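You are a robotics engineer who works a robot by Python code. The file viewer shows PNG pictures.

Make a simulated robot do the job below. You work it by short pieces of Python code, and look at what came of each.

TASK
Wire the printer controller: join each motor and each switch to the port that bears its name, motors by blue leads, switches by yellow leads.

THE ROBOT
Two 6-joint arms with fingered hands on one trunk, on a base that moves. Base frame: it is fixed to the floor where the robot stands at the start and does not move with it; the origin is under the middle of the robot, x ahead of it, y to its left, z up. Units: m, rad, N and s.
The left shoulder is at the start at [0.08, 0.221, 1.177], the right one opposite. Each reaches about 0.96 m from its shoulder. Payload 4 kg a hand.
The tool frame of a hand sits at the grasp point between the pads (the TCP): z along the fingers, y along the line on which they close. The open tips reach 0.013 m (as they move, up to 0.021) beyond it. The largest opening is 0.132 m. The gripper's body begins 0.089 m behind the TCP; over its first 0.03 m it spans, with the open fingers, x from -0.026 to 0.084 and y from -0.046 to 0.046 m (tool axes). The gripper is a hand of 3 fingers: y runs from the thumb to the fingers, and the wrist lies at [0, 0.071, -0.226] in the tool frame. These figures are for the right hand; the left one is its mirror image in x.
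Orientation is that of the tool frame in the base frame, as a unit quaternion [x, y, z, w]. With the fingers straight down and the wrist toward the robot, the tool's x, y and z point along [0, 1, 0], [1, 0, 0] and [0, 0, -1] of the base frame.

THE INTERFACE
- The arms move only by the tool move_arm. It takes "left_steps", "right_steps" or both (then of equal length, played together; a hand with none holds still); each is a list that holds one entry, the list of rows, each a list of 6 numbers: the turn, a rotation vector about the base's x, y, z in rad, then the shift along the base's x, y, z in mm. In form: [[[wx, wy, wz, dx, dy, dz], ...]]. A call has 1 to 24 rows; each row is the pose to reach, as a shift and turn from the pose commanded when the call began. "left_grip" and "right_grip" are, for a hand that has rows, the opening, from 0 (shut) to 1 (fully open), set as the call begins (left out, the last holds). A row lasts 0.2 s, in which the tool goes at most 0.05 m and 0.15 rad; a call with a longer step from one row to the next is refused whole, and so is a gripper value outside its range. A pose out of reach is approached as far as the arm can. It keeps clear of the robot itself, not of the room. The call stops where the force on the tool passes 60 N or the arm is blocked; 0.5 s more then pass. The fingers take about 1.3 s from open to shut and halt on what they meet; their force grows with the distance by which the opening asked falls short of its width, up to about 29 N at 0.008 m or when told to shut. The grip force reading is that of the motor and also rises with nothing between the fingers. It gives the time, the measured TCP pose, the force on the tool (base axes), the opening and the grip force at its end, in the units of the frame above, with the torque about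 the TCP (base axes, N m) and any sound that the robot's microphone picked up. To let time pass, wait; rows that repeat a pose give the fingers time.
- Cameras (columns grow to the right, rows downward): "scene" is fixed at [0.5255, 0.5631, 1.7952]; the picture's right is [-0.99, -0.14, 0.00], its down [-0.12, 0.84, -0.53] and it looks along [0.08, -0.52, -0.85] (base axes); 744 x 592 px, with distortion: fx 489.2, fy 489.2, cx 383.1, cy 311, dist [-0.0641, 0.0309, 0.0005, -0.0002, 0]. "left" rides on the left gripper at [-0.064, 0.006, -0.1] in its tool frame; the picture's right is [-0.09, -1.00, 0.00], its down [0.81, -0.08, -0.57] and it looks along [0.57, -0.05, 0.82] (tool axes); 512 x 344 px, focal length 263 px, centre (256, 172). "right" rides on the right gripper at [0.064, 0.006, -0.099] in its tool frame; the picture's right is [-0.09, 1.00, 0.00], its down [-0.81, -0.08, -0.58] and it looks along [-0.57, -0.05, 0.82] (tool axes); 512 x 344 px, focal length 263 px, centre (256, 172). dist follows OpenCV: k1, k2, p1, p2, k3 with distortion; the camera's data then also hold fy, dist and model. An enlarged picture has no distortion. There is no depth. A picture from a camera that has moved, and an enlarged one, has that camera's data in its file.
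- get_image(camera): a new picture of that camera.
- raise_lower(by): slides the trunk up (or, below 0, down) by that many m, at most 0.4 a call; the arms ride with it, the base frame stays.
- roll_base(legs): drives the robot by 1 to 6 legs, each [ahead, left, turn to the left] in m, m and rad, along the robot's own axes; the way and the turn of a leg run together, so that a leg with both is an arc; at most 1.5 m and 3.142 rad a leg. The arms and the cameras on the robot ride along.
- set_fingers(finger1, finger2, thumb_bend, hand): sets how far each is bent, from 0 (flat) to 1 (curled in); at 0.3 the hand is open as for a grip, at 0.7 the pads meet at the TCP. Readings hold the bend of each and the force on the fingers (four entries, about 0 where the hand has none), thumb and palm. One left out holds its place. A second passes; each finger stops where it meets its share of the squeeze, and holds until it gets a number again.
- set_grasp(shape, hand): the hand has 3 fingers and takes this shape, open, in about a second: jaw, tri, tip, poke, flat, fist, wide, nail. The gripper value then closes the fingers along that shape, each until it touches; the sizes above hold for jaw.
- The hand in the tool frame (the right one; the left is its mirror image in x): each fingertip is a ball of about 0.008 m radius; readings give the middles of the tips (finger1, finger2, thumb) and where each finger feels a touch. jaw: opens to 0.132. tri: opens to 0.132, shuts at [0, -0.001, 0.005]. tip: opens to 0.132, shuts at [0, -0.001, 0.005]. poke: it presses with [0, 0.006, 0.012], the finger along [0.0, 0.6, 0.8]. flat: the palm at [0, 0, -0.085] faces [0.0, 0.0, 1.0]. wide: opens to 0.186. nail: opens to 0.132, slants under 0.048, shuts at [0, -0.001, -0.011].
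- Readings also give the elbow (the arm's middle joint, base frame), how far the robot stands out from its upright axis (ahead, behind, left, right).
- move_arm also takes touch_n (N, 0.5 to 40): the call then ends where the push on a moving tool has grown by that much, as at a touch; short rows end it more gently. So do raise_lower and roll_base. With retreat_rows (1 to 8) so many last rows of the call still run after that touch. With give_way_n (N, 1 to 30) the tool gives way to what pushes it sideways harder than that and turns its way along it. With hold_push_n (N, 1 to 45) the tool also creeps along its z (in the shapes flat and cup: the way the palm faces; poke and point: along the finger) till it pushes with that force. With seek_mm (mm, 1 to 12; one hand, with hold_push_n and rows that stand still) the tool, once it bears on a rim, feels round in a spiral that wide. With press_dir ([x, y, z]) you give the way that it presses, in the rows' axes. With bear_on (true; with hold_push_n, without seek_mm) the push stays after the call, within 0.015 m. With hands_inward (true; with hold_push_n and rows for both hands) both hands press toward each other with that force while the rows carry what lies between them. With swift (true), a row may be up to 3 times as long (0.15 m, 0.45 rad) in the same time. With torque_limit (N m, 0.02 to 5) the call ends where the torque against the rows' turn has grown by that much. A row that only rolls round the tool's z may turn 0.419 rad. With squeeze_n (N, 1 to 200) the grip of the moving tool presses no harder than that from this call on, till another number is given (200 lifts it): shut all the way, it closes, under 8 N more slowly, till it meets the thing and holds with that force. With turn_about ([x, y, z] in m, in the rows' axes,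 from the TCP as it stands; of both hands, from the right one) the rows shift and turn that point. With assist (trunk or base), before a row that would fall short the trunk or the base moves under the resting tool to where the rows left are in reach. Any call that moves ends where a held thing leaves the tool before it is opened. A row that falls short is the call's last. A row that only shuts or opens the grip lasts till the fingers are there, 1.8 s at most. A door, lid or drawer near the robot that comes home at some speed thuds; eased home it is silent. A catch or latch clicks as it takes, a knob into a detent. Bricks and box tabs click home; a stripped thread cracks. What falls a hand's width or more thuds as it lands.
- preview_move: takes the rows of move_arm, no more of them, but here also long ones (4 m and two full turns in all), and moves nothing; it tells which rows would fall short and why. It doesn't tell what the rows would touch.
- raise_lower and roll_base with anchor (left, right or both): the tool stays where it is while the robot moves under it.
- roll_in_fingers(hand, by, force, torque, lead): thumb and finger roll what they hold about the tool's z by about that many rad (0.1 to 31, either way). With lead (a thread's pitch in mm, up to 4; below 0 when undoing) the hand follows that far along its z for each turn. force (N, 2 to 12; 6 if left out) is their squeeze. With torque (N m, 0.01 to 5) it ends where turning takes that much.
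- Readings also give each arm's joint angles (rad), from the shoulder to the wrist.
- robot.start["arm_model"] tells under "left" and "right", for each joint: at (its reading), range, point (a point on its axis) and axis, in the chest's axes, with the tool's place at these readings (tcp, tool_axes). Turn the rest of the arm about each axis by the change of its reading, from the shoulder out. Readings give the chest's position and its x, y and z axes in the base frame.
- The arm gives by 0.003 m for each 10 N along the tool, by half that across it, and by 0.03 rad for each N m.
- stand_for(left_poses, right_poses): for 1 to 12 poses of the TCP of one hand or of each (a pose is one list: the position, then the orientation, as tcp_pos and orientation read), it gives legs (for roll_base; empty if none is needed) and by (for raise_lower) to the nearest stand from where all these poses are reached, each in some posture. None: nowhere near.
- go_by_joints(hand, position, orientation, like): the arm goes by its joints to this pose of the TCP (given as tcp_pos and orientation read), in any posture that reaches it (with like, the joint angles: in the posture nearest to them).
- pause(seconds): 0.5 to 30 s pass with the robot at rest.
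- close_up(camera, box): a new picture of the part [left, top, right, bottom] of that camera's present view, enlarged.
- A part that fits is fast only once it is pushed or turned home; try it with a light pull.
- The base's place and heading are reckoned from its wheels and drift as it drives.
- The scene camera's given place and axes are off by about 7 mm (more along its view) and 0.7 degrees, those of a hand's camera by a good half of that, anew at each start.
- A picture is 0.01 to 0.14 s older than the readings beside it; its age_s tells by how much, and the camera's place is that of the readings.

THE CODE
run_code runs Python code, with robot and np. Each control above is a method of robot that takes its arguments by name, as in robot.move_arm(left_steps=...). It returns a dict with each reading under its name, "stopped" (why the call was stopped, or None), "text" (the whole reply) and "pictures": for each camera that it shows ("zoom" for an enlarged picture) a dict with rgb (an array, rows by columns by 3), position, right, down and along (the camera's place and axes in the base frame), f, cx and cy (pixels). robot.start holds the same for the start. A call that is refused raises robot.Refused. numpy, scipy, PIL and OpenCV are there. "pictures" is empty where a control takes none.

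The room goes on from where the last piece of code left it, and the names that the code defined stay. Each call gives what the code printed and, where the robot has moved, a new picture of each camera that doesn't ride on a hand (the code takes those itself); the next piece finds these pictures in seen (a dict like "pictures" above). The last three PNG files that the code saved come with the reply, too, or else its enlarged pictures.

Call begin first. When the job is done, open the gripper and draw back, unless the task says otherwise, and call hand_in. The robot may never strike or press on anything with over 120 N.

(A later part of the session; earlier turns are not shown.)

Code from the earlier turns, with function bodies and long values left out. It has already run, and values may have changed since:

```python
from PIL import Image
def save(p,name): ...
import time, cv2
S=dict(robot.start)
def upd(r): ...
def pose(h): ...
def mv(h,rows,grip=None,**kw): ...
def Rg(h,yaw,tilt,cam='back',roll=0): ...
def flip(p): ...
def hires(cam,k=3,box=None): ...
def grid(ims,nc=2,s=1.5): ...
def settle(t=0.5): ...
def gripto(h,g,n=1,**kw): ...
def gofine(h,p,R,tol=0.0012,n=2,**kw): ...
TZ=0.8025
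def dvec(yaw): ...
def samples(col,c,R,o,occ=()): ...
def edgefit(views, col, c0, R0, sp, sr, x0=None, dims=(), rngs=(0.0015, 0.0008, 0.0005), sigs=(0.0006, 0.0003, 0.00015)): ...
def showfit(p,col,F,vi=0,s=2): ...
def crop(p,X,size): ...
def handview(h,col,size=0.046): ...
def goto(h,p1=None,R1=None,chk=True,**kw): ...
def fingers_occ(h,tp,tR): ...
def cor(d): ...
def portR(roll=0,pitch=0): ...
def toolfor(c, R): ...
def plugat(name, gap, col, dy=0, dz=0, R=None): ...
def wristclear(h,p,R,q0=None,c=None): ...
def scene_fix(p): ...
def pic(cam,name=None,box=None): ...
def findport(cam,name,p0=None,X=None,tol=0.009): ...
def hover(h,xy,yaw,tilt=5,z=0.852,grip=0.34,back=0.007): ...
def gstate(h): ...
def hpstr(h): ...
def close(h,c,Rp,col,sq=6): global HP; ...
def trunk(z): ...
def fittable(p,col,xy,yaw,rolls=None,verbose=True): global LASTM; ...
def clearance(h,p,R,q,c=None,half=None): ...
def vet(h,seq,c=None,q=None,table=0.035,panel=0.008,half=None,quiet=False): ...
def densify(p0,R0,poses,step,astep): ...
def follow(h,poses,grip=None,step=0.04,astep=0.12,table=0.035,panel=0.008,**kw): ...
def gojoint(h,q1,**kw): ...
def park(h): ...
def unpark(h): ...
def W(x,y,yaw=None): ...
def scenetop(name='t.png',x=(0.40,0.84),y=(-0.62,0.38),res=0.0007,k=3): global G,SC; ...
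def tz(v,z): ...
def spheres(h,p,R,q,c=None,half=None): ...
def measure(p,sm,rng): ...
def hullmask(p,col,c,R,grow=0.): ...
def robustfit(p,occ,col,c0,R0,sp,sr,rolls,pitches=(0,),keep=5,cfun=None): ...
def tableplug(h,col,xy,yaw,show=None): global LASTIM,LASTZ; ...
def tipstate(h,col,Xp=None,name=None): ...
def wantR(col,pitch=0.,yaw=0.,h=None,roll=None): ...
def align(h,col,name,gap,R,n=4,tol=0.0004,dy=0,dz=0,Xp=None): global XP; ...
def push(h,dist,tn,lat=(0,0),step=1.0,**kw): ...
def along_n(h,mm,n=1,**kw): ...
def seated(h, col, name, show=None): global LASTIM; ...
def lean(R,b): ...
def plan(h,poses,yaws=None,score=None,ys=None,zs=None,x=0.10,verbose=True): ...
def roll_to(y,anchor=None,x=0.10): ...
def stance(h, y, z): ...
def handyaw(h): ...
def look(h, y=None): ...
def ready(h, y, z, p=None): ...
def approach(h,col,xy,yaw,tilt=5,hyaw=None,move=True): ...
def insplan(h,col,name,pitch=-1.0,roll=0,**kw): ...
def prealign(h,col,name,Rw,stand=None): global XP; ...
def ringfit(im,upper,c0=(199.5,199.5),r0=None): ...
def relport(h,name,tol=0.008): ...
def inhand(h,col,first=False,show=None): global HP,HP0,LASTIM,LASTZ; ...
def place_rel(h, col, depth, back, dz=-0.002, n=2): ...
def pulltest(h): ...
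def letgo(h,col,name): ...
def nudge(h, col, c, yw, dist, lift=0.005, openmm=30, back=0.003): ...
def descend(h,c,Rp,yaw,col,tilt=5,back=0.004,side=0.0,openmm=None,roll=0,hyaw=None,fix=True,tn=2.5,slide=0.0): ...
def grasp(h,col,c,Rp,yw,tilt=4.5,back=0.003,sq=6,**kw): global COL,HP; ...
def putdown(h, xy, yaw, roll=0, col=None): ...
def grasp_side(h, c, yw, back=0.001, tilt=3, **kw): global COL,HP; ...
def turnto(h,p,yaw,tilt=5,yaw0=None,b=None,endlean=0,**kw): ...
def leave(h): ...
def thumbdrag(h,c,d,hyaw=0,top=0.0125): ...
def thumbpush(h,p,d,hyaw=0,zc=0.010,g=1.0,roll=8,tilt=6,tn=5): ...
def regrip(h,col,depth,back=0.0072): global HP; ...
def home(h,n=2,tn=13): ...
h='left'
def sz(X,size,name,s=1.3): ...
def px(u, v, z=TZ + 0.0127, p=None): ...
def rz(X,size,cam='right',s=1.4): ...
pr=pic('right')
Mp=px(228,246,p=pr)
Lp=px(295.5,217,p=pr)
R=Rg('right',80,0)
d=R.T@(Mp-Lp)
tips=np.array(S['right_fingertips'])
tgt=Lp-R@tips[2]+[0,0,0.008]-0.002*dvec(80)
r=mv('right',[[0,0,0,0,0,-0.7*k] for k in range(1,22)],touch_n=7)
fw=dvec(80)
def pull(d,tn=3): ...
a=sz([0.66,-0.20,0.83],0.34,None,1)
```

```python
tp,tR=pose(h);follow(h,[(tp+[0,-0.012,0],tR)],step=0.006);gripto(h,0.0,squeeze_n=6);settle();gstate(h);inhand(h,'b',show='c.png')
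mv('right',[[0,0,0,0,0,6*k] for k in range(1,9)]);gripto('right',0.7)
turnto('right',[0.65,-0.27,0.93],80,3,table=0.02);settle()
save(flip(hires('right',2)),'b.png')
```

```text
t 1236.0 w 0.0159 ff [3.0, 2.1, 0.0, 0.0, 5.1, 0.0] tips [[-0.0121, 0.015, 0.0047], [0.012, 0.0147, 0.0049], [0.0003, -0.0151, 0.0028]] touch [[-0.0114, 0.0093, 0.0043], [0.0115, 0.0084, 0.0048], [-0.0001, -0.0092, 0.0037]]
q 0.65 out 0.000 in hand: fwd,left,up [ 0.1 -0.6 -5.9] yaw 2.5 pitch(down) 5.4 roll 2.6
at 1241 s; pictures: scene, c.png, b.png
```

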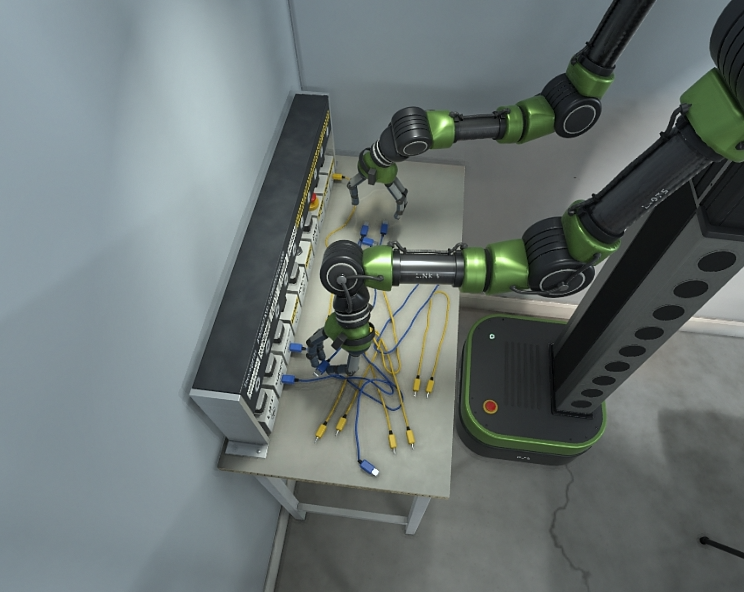

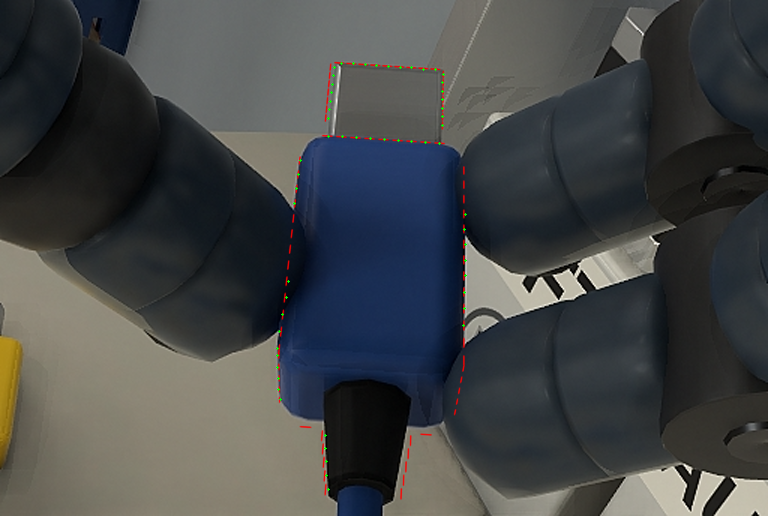

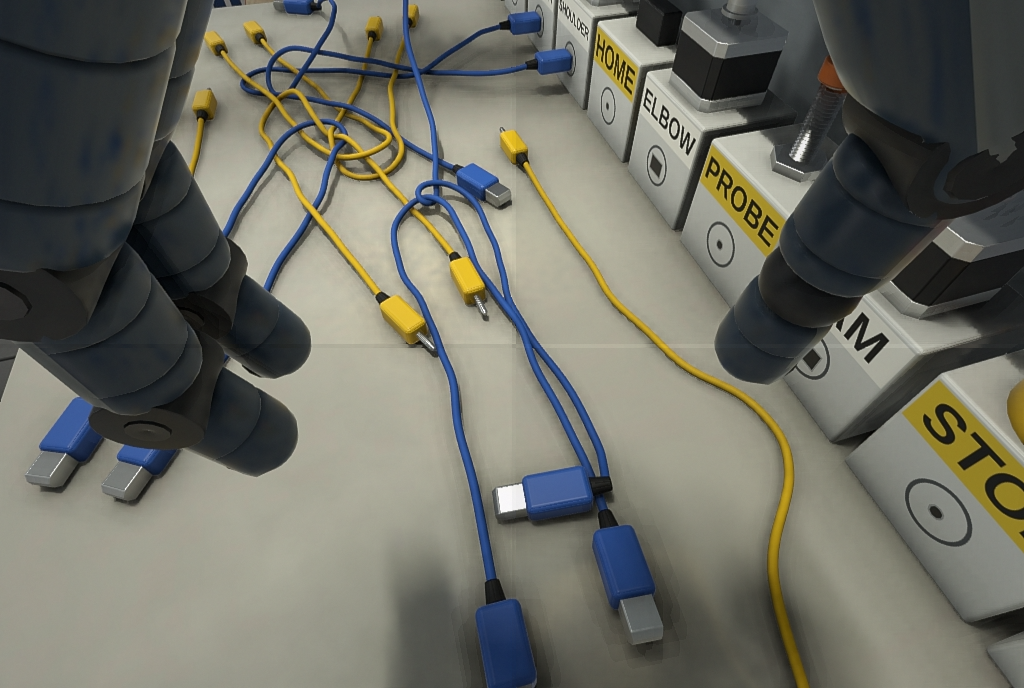

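```python
pr=pic('right');q=px(278,244,p=pr);t_=px(248,249,TZ+.010,p=pr);ps=np.degrees(np.arctan2(*(t_-q)[1::-1]));print(q,ps)
hy=(ps+360)%360-180
gripto('right',0.36)
turnto('right',np.r_[q[:2],0.885],hy,3,table=0.02)
follow('right',[(np.r_[q[:2],0.857],Rg('right',hy,3))],table=0.02);settle()
save(flip(hires('right',2)),'b.png');print(hy,S['right_joint angles'])
```

```text
[ 0.6728 -0.2591  0.8152] 171.72511806357915
-8.274881936420798 [-0.445, 0.6, 0.0, 0.595, -0.59, -1.592, -0.846]
at 1248 s; pictures: scene, b.png
```

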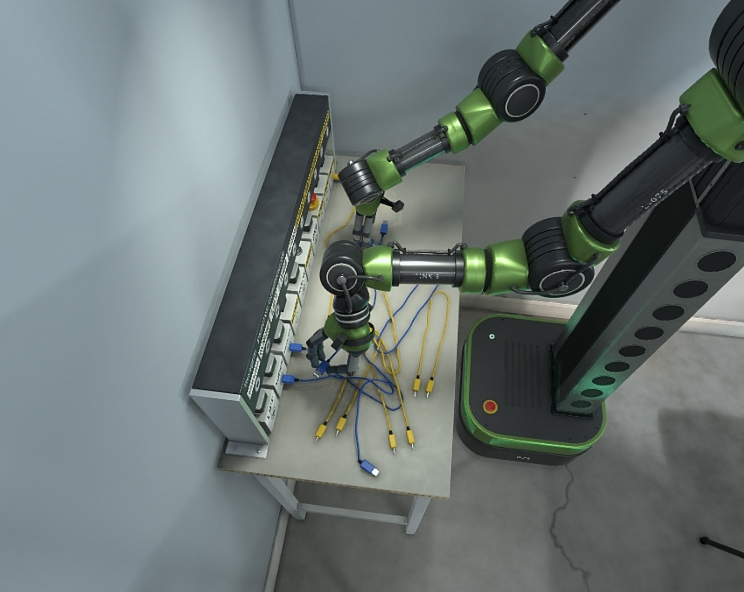

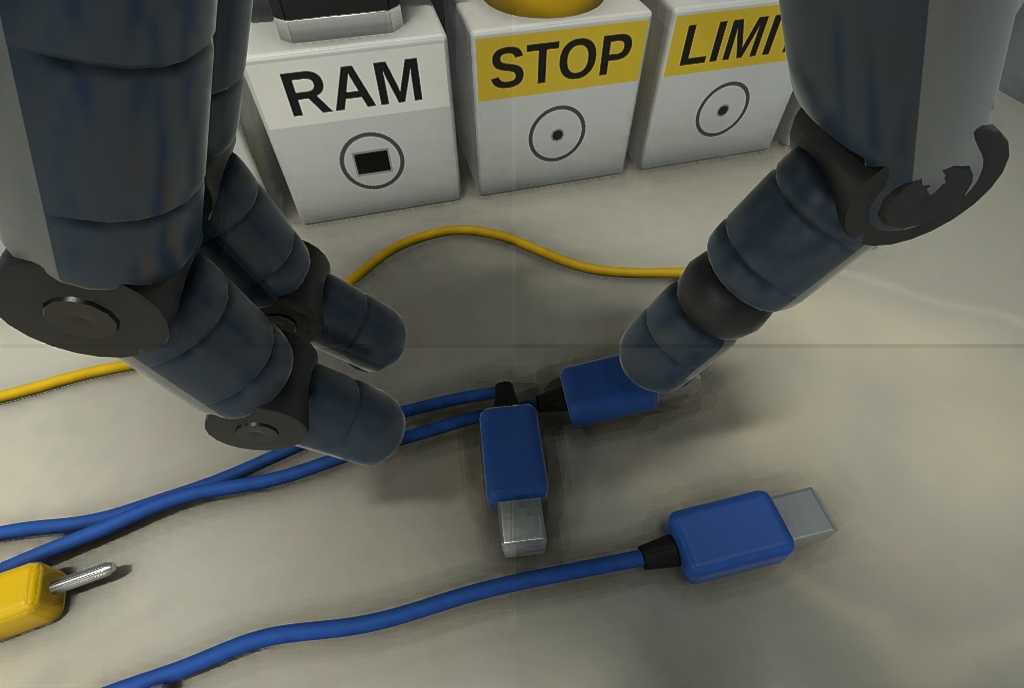

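```python
pr=pic('right');r_=px(254.5,202.5,TZ+.017,p=pr);f_=px(259,249.5,TZ+.0128,p=pr);q=(r_+f_)/2;hy=np.degrees(np.arctan2(*(r_-f_)[1::-1]));print(q,hy,np.linalg.norm(r_-f_))
cR=np.r_[q[:2],TZ+0.0086]
gripto('right',25/132)
descend('right',cR,None,hy,'b',tilt=10,back=0.002,openmm=25)
a=rz(cR,0.06)
if pose('right')[0][2]-TZ<0.0175:
    gripto('right',0.0,squeeze_n=6);settle();mv('right',[[0,0,0,0,0,3*k] for k in range(1,7)]);settle();gstate('right')
Image.fromarray(grid([a,rz(cR+[0,0,.018],0.06)],2,1)).save('a.png');save(flip(pic('right')),'b.png')
```

```text
[ 0.6704 -0.258   0.8174] -8.59481252329653 0.02633774990543222
down: err [-0.2  0.4] z-TZ 14.7 F [0.2, -0.64, 0.52] [0.5, 0.1, 0.0, 0.0, 0.0, 0.0] touched
t 1266.7 w 0.012 ff [2.7, 3.7, 0.1, 0.0, 6.3, 0.0] tips [[0.0125, 0.0144, 0.0052], [-0.0112, 0.0151, 0.0064], [0.0005, -0.015, 0.0044]] touch [[0.0123, 0.0089, 0.005], [-0.011, 0.0089, 0.0042], [-0.0004, -0.0081, 0.0048]]
at 1267 s; pictures: scene, a.png, b.png
```

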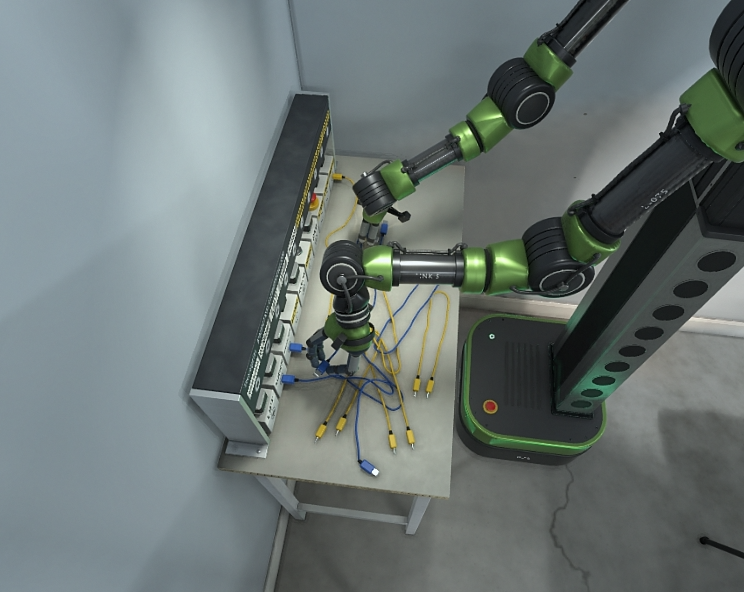

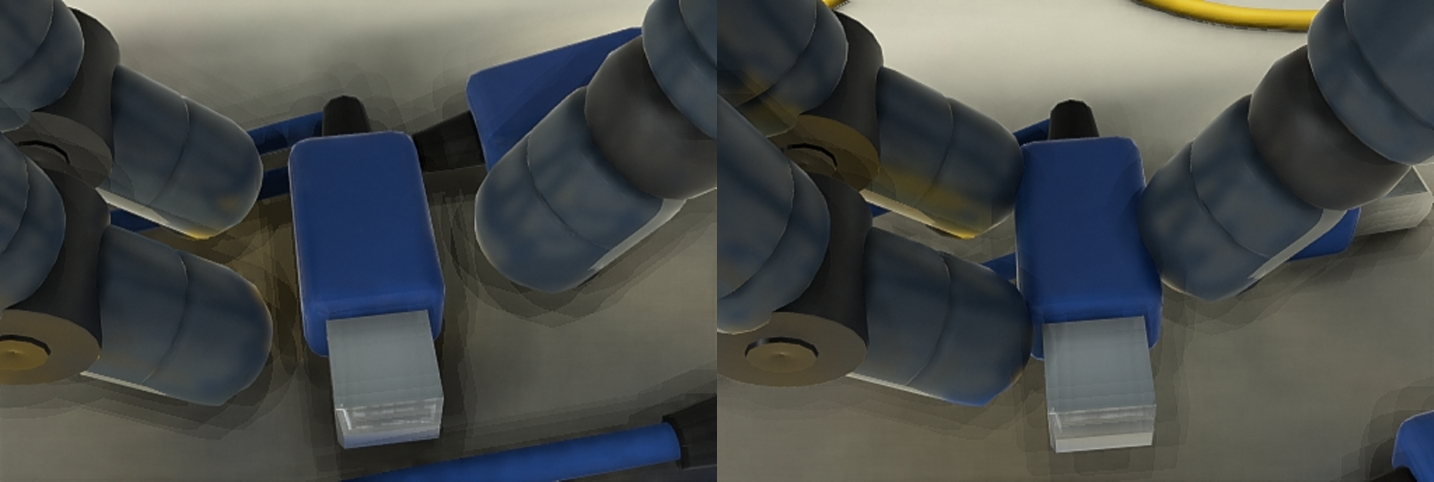

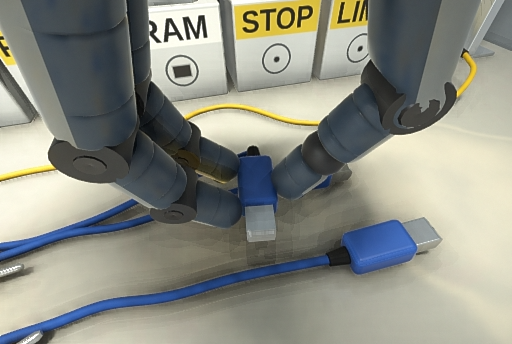

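```python
turnto('right',[0.65,-0.265,0.89],80,10,table=0.015,step=0.01,astep=0.07);settle();gstate('right')
save(flip(hires('right',2)),'b.png');print(np.linalg.norm(pose('right')[0]-pose('left')[0]))
Image.fromarray(rz([0.67,-0.08,0.83],0.12)).save('a.png')
```

```text
t 1272.6 w 0.012 ff [2.9, 3.4, 0.0, 0.1, 6.2, 0.0] tips [[0.0125, 0.0144, 0.0052], [-0.0112, 0.0151, 0.0064], [0.0005, -0.015, 0.0044]] touch [[0.0129, 0.0094, 0.0046], [-0.0111, 0.0091, 0.0051], [0.0003, -0.0077, 0.0042]]
0.4277795109632999
at 1273 s; pictures: scene, b.png, a.png
```

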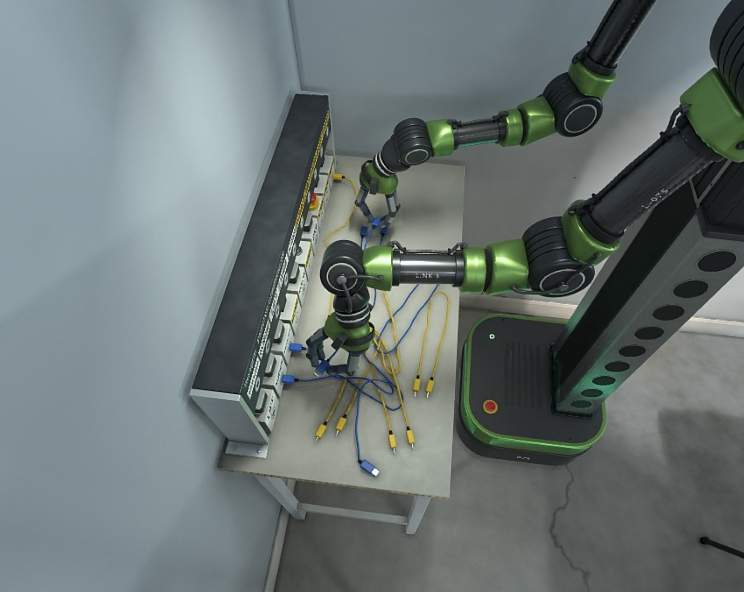

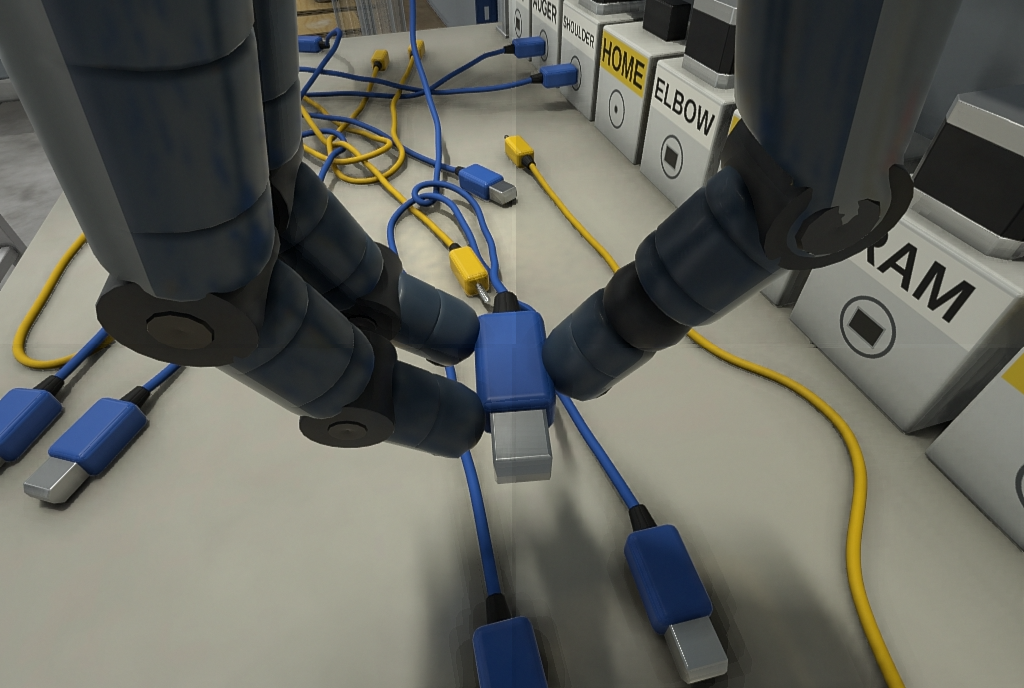

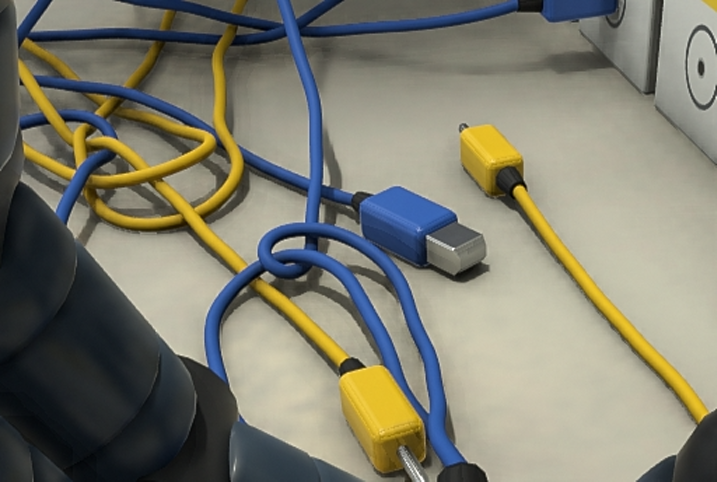

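```python
def rpull(d,tn=2.5):
    d=np.array(d)*1000;n=int(np.linalg.norm(d)/3)+1;tp,tR=pose('right');vet('right',[(tp+d/1000,tR)],table=0.015)
    r=mv('right',[[0,0,0]+list(d*k/n) for k in range(1,n+1)],touch_n=tn);settle()
    print('stop' if r['stopped'] else 'ok',round(np.linalg.norm(pose('right')[0]-pose('left')[0]),3),S['left_mean force'],S['right_mean force']);return r
ims=[]
for d in([-0.02,-0.04,0],[-0.005,-0.035,0],[0,-0.025,0]):
    r=rpull(d);ims.append(rz((pose('right')[0]+pose('left')[0])/2-[0,0,.03],0.13))
    if r['stopped']:break
Image.fromarray(grid(ims+[ims[-1]]*(len(ims)%2),2,1)).save('a.png');save(flip(hires('right',2)),'b.png')
```

```text
ok 0.468 [0.22, -0.32, -0.28] [0.23, 0.36, -0.68]
ok 0.503 [-0.05, -0.82, -0.04] [0.15, 0.43, -0.38]
ok 0.526 [-0.15, -1.09, -0.08] [-0.1, 0.95, 0.01]
at 1284 s; pictures: scene, a.png, b.png
```

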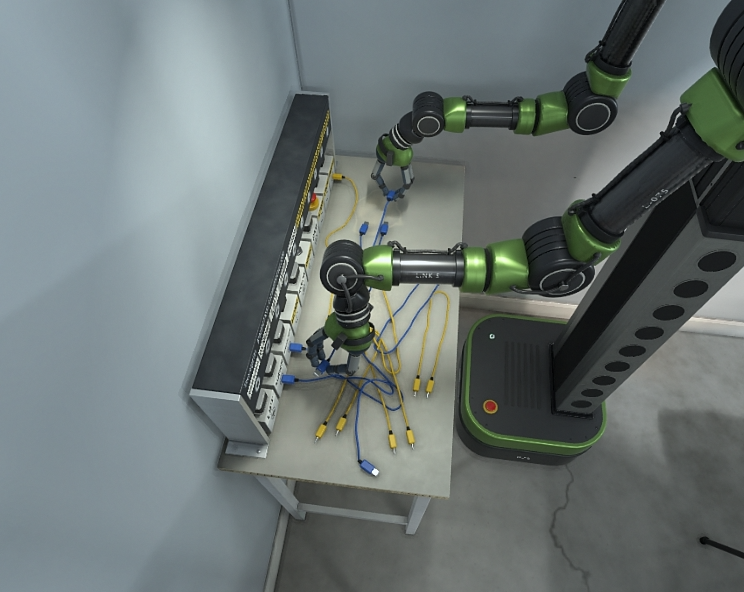

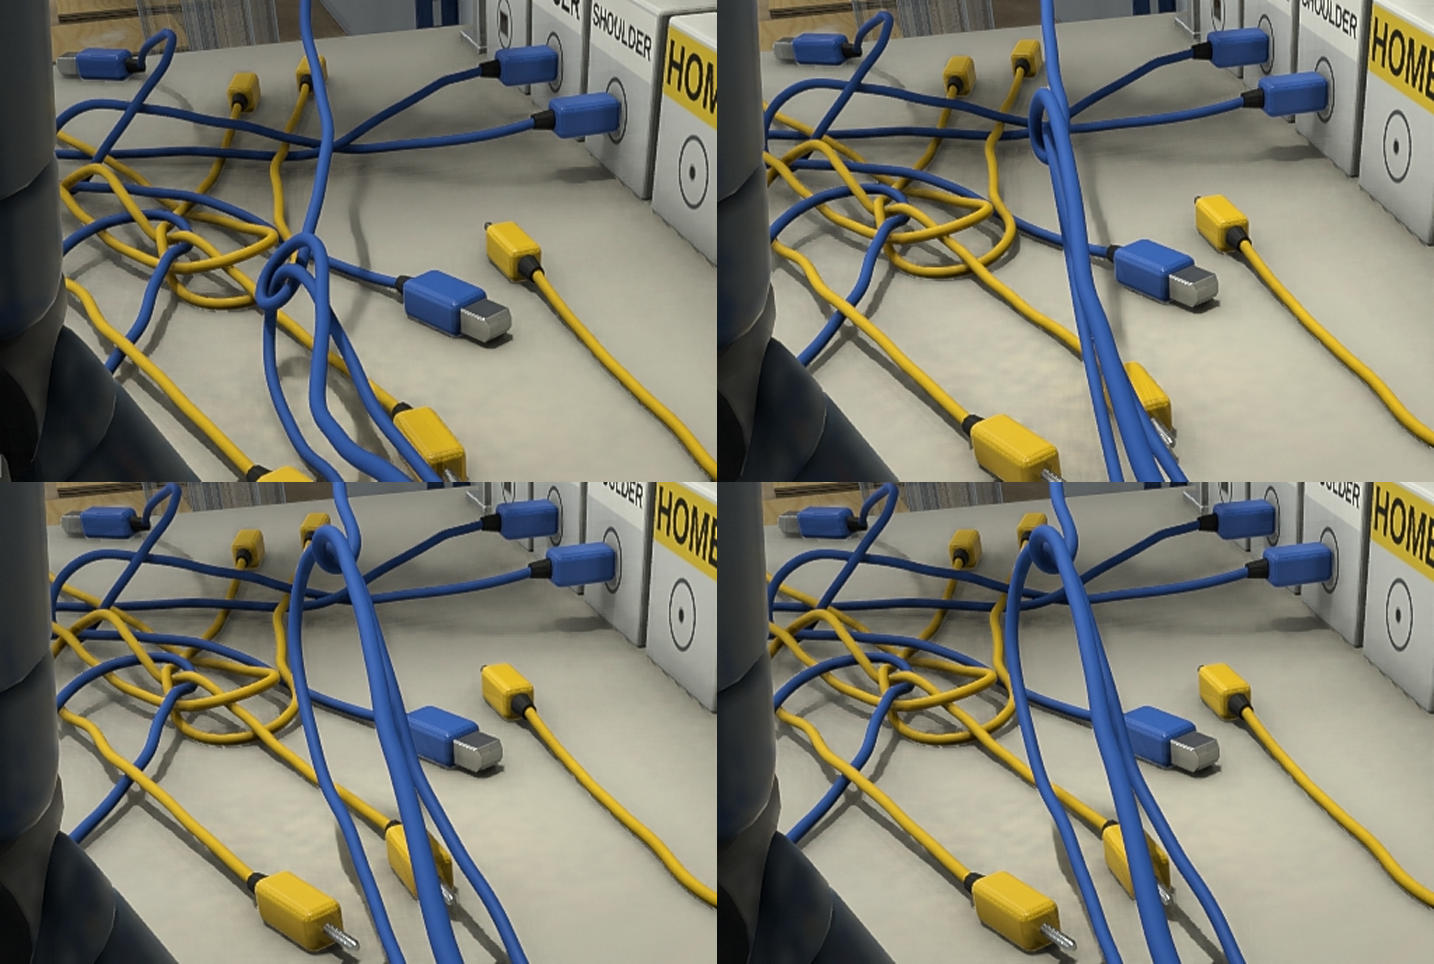

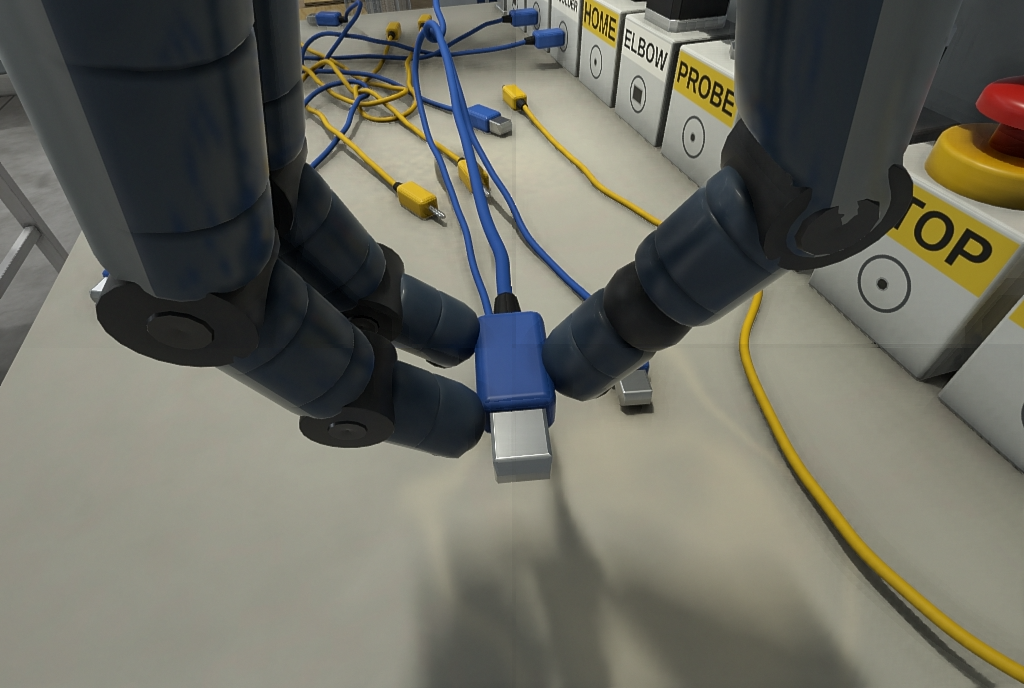

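```python
ims=[]
for i in range(3):
    r=rpull([0,-0.008,0],tn=3);ims.append(rz((pose('right')[0]+pose('left')[0])/2-[0,0,.01],0.10))
    if r['stopped'] or S['right_mean force'][1]>2.2:break
Image.fromarray(grid(ims+[ims[-1]]*(len(ims)%2),2,1)).save('a.png');gstate('left');gstate('right')
```

```text
ok 0.535 [-0.22, -1.39, -0.51] [-0.26, 1.03, 0.07]
Traceback (most recent call last):
  File "code160", line 3, in <module>
    r=rpull([0,-0.008,0],tn=3);ims.append(rz((pose('right')[0]+pose('left')[0])/2-[0,0,.01],0.10))
                                          ~~^^^^^^^^^^^^^^^^^^^^^^^^^^^^^^^^^^^^^^^^^^^^^^^^^^^^^
  File "code150", line 2, in rz
    z=flip(zoomat(cam,np.array(X,float),size));return cv2.resize(z['rgb'],None,fx=s,fy=s,interpolation=cv2.INTER_CUBIC)
  File "code7", line 22, in flip
    q=dict(p); H,W=p['rgb'].shape[:2]
TypeError: 'NoneType' object is not iterable
at 1285 s; pictures: scene
```

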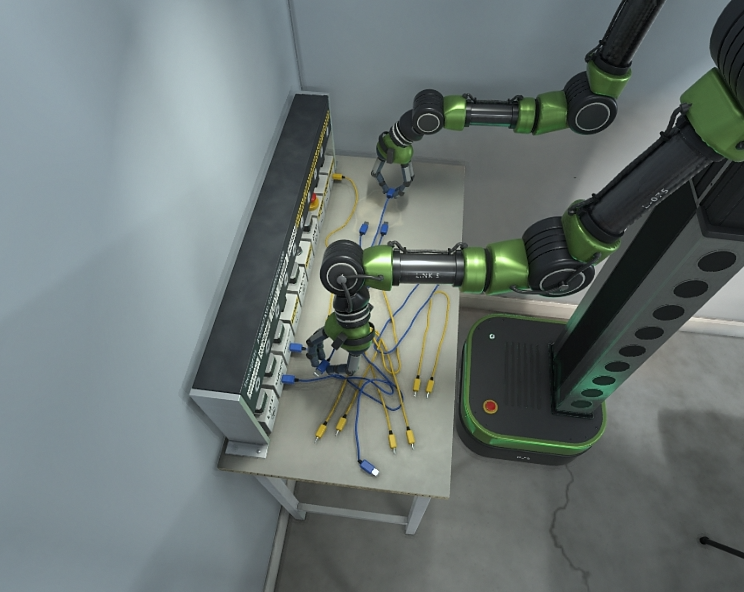

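```python
ims=[]
def rtop():
    z=robot.close_up(camera='right',box=[235,263,355,344])['pictures']['zoom'];return cv2.resize(z['rgb'][::-1,::-1],None,fx=1.4,fy=1.4,interpolation=cv2.INTER_CUBIC)
for i in range(4):
    r=rpull([0,-0.008,0],tn=3);ims.append(rtop())
    if r['stopped'] or S['right_mean force'][1]>2.0:break
Image.fromarray(grid(ims+[ims[-1]]*(len(ims)%2),2,1)).save('a.png');gstate('left');gstate('right')
```

```text
ok 0.542 [-0.3, -2.57, -0.13] [0.25, 2.5, -0.2]
t 1286.9 w 0.0156 ff [3.4, 2.0, 0.1, 0.0, 4.7, 0.0] tips [[-0.0123, 0.0156, 0.0044], [0.0117, 0.0155, 0.0055], [0.0001, -0.0148, 0.0026]] touch [[-0.0108, 0.0091, 0.005], [0.0106, 0.0075, 0.0049], [0.0003, -0.0071, 0.0035]]
t 1286.9 w 0.0123 ff [2.4, 3.6, 0.1, 0.0, 5.8, 0.1] tips [[0.0125, 0.0144, 0.0052], [-0.0117, 0.0135, 0.0053], [-0.0001, -0.0158, 0.0045]] touch [[0.0115, 0.0084, 0.005], [-0.011, 0.0082, 0.005], [-0.0001, -0.0095, 0.0037]]
at 1287 s; pictures: scene, a.png
```

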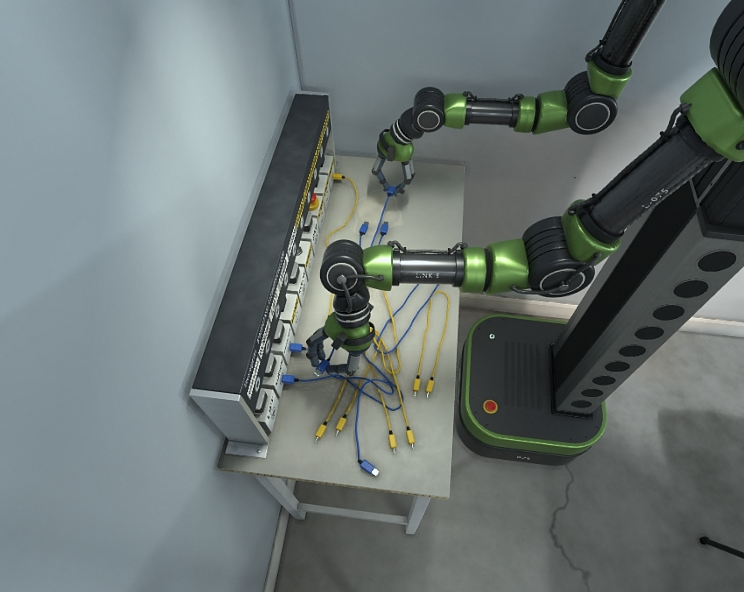

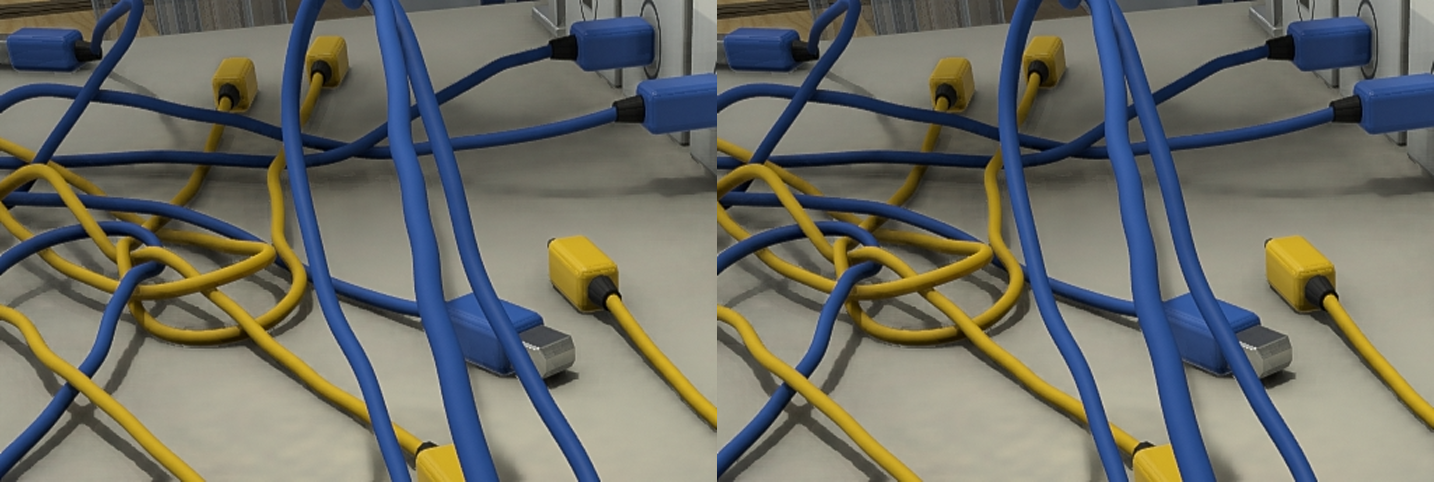

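```python
def both(dl,dr,step=0.006,**kw):
    dl,dr=np.array(dl,float),np.array(dr,float);n=int(max(np.linalg.norm(dl),np.linalg.norm(dr))/step)+1
    for hh,d in(('left',dl),('right',dr)):
        tp,tR=pose(hh);vet(hh,[(tp+d*k/4,tR) for k in range(1,5)],table=0.008,panel=0.004)
    r=upd(robot.move_arm(left_steps=[[[0,0,0]+[float(v) for v in dl*1000*k/n] for k in range(1,n+1)]],right_steps=[[[0,0,0]+[float(v) for v in dr*1000*k/n] for k in range(1,n+1)]],**kw));settle()
    print(r['stopped'],'reach' if 'out of reach' in r['text'] else '',pose('left')[0],pose('right')[0],round(np.linalg.norm(pose('right')[0]-pose('left')[0]),3),S['left_mean force'],S['right_mean force'])
both([0,0.09,-0.045],[0.005,0.09,-0.035])
save(flip(hires('right',2)),'b.png');sz([0.66,-0.15,0.85],0.34,'a.png',1.3)
```

```text
None  [0.6888 0.2495 0.8852] [ 0.6297 -0.2895  0.8544] 0.543 [0.0, -1.67, -0.4] [0.25, 1.29, -0.03]
at 1292 s; pictures: scene, b.png, a.png
```

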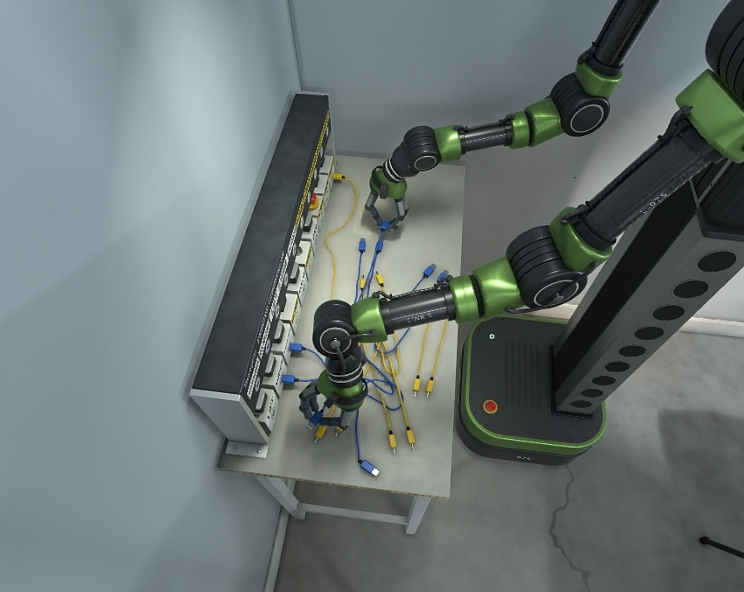

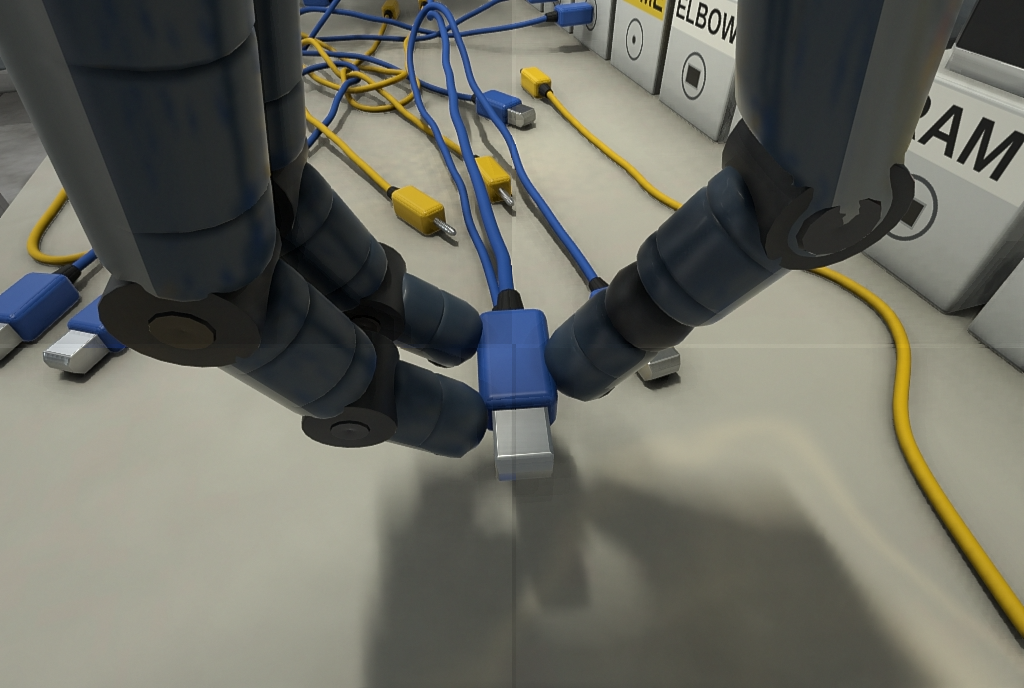

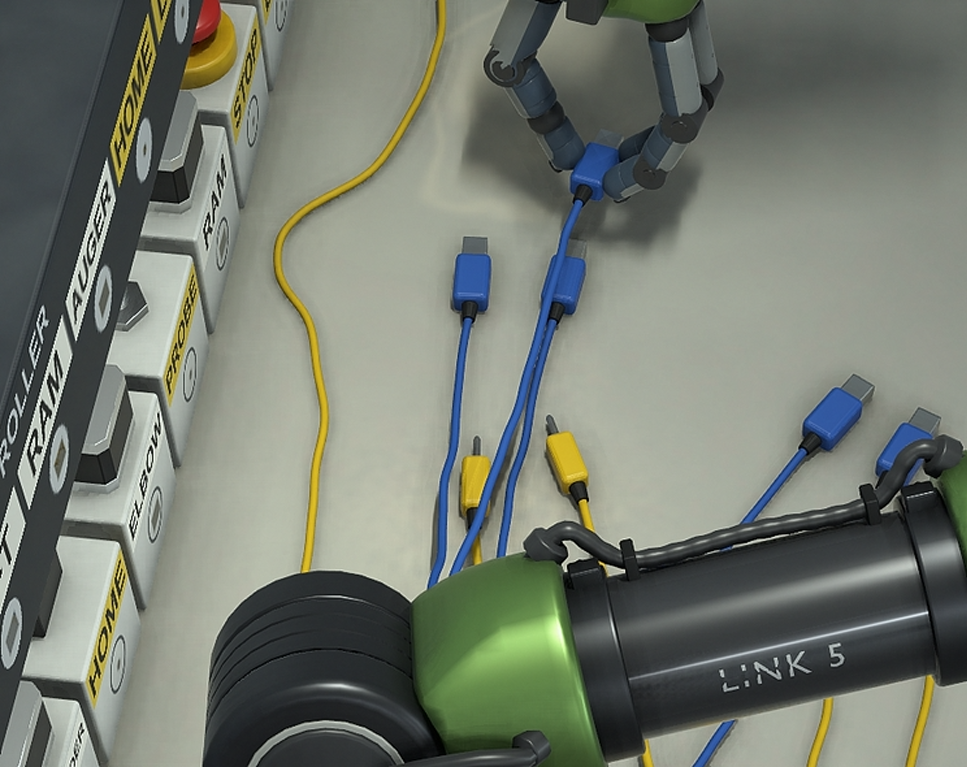

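```python
tp,tR=pose('right')
follow('right',[(tp+[0,0.003,0.01],Rg('right',80,27))],step=0.005,astep=0.04,table=0.01);settle();print(S['right_mean force'])
Image.fromarray(rz([0.66,-0.01,0.868],0.07,s=2)).save('a.png');save(flip(hires('right',2)),'b.png')
```

```text
[-0.08, 0.76, 0.12]
at 1294 s; pictures: scene, a.png, b.png
```

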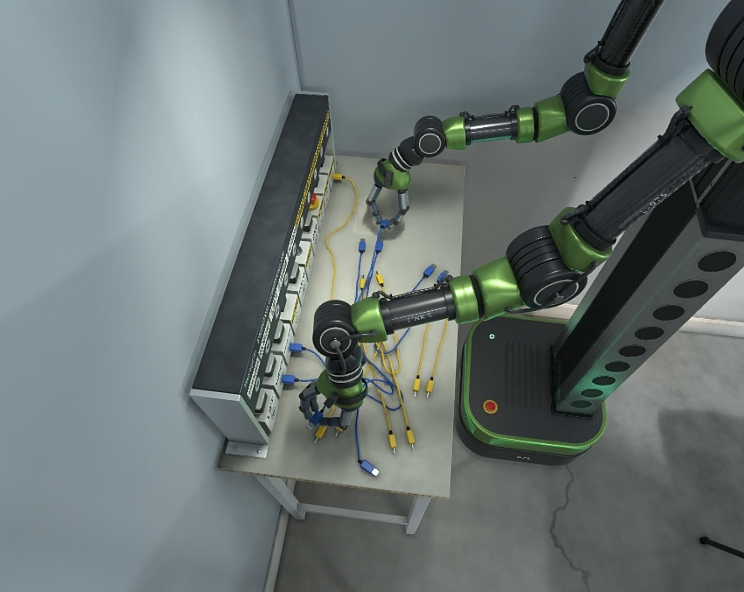

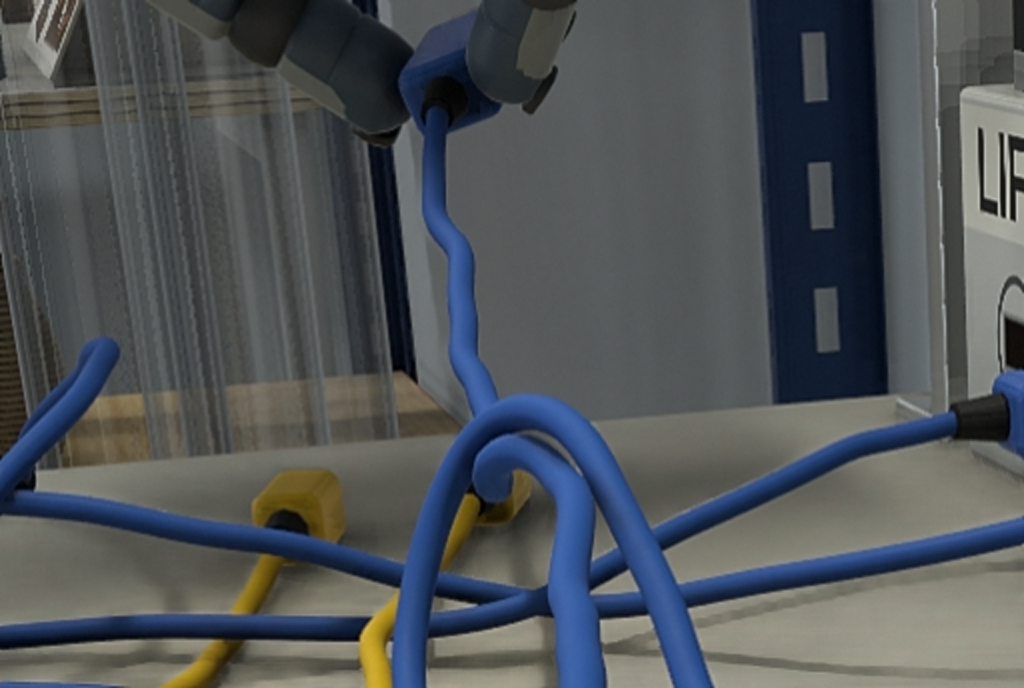

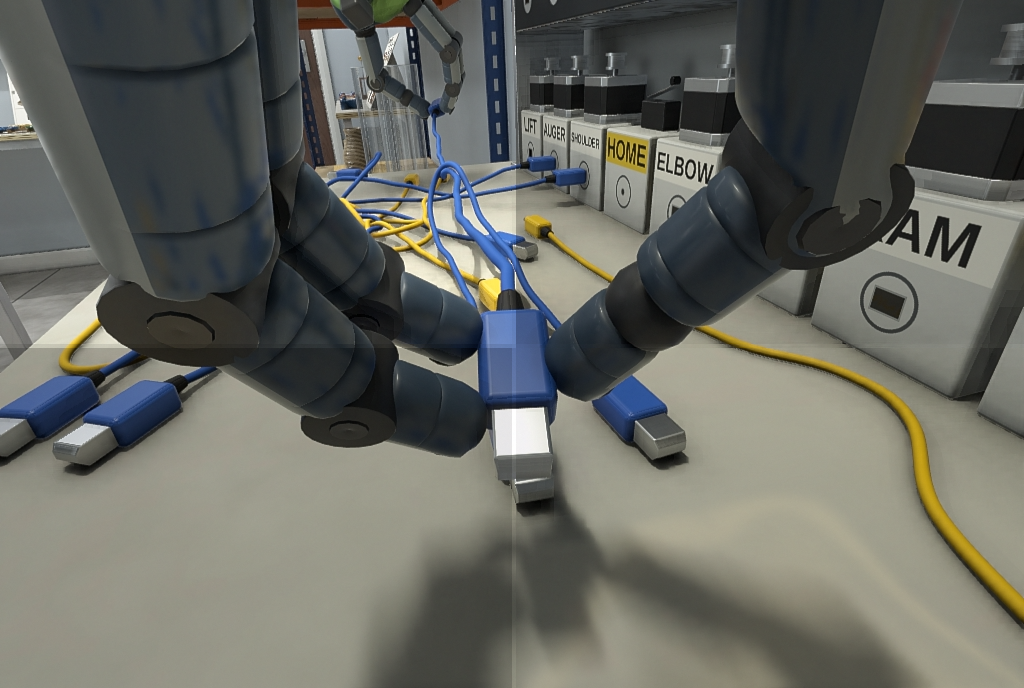

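```python
scenetop('t.png',x=(0.55,0.76),y=(-0.36,-0.10),res=0.0003)
tp,tR=pose('left');follow('left',[(tp+[0,-0.012,-0.015],tR)],step=0.005,table=0.02)
follow('right',[([0.646,-0.288,0.835],Rg('right',85,10))],step=0.005,astep=0.04,table=0.003);settle()
save(flip(hires('right',2)),'b.png');print(S['right_mean force'])
```

```text
[0.35, 0.23, -0.38]
at 1298 s; pictures: scene, t.png, b.png
```

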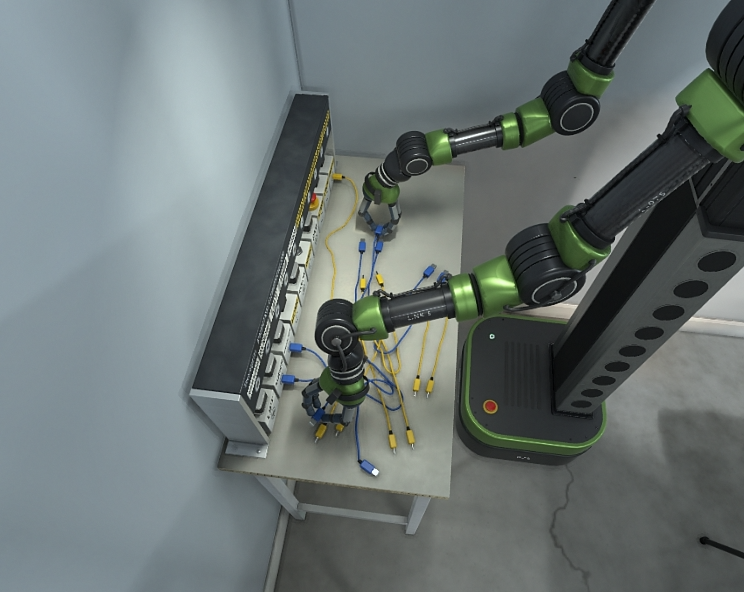

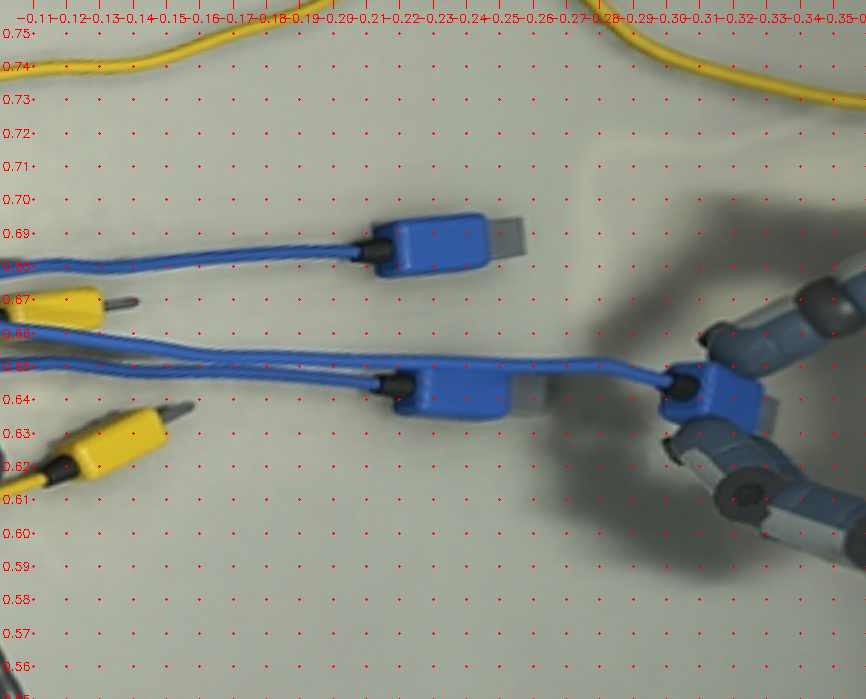

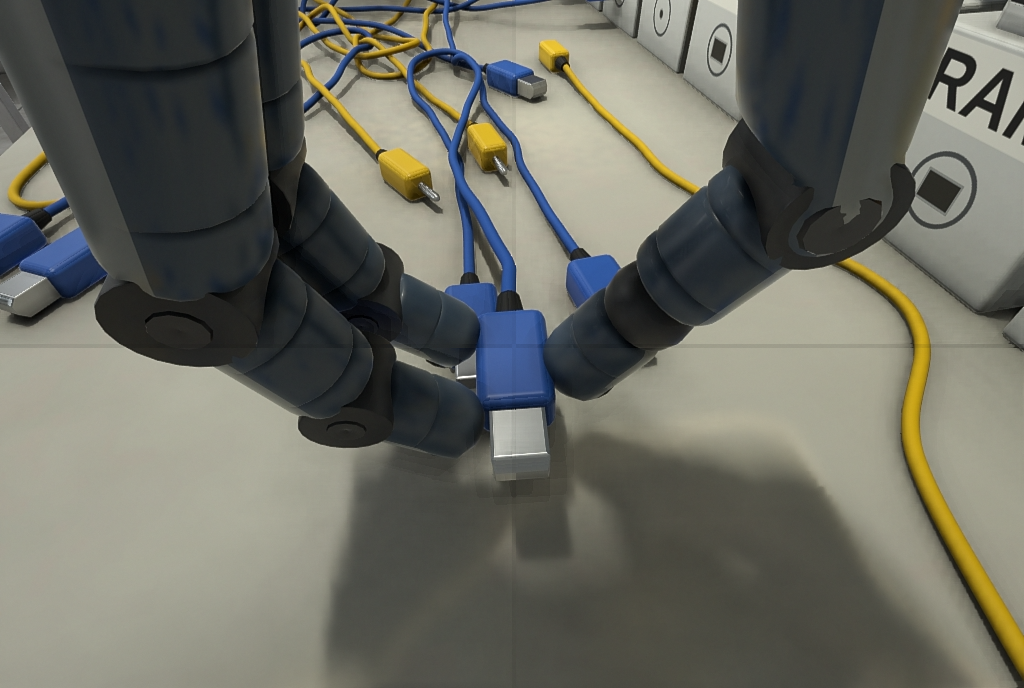

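```python
follow('right',[([0.646,-0.288,0.826],Rg('right',85,1))],step=0.005,astep=0.04,table=0.001);settle()
r=mv('right',[[0,0,0,0,0,-1.*k] for k in range(1,14)],touch_n=2.5);mv('right',[[0,0,0,0,0,0.7]]);print(pose('right')[0][2]-TZ)
gripto('right',22/132);settle();gripto('right',30/132);settle()
tp,tR=pose('right');goto('right',np.r_[tp[:2],0.86],tR,step=0.008,quiet=True);gripto('right',0.36)
xy,_=W(0.686,-0.229,0)
follow('right',[(np.r_[xy,0.857],Rg('right',88,3))],table=0.02);settle();print(S['right_joint angles'])
save(flip(hires('right',2)),'b.png')
```

```text
0.02090000000000003
[-0.38, 0.279, 0.0, 1.105, -0.34, -0.742, -2.527]
at 1309 s; pictures: scene, b.png
```

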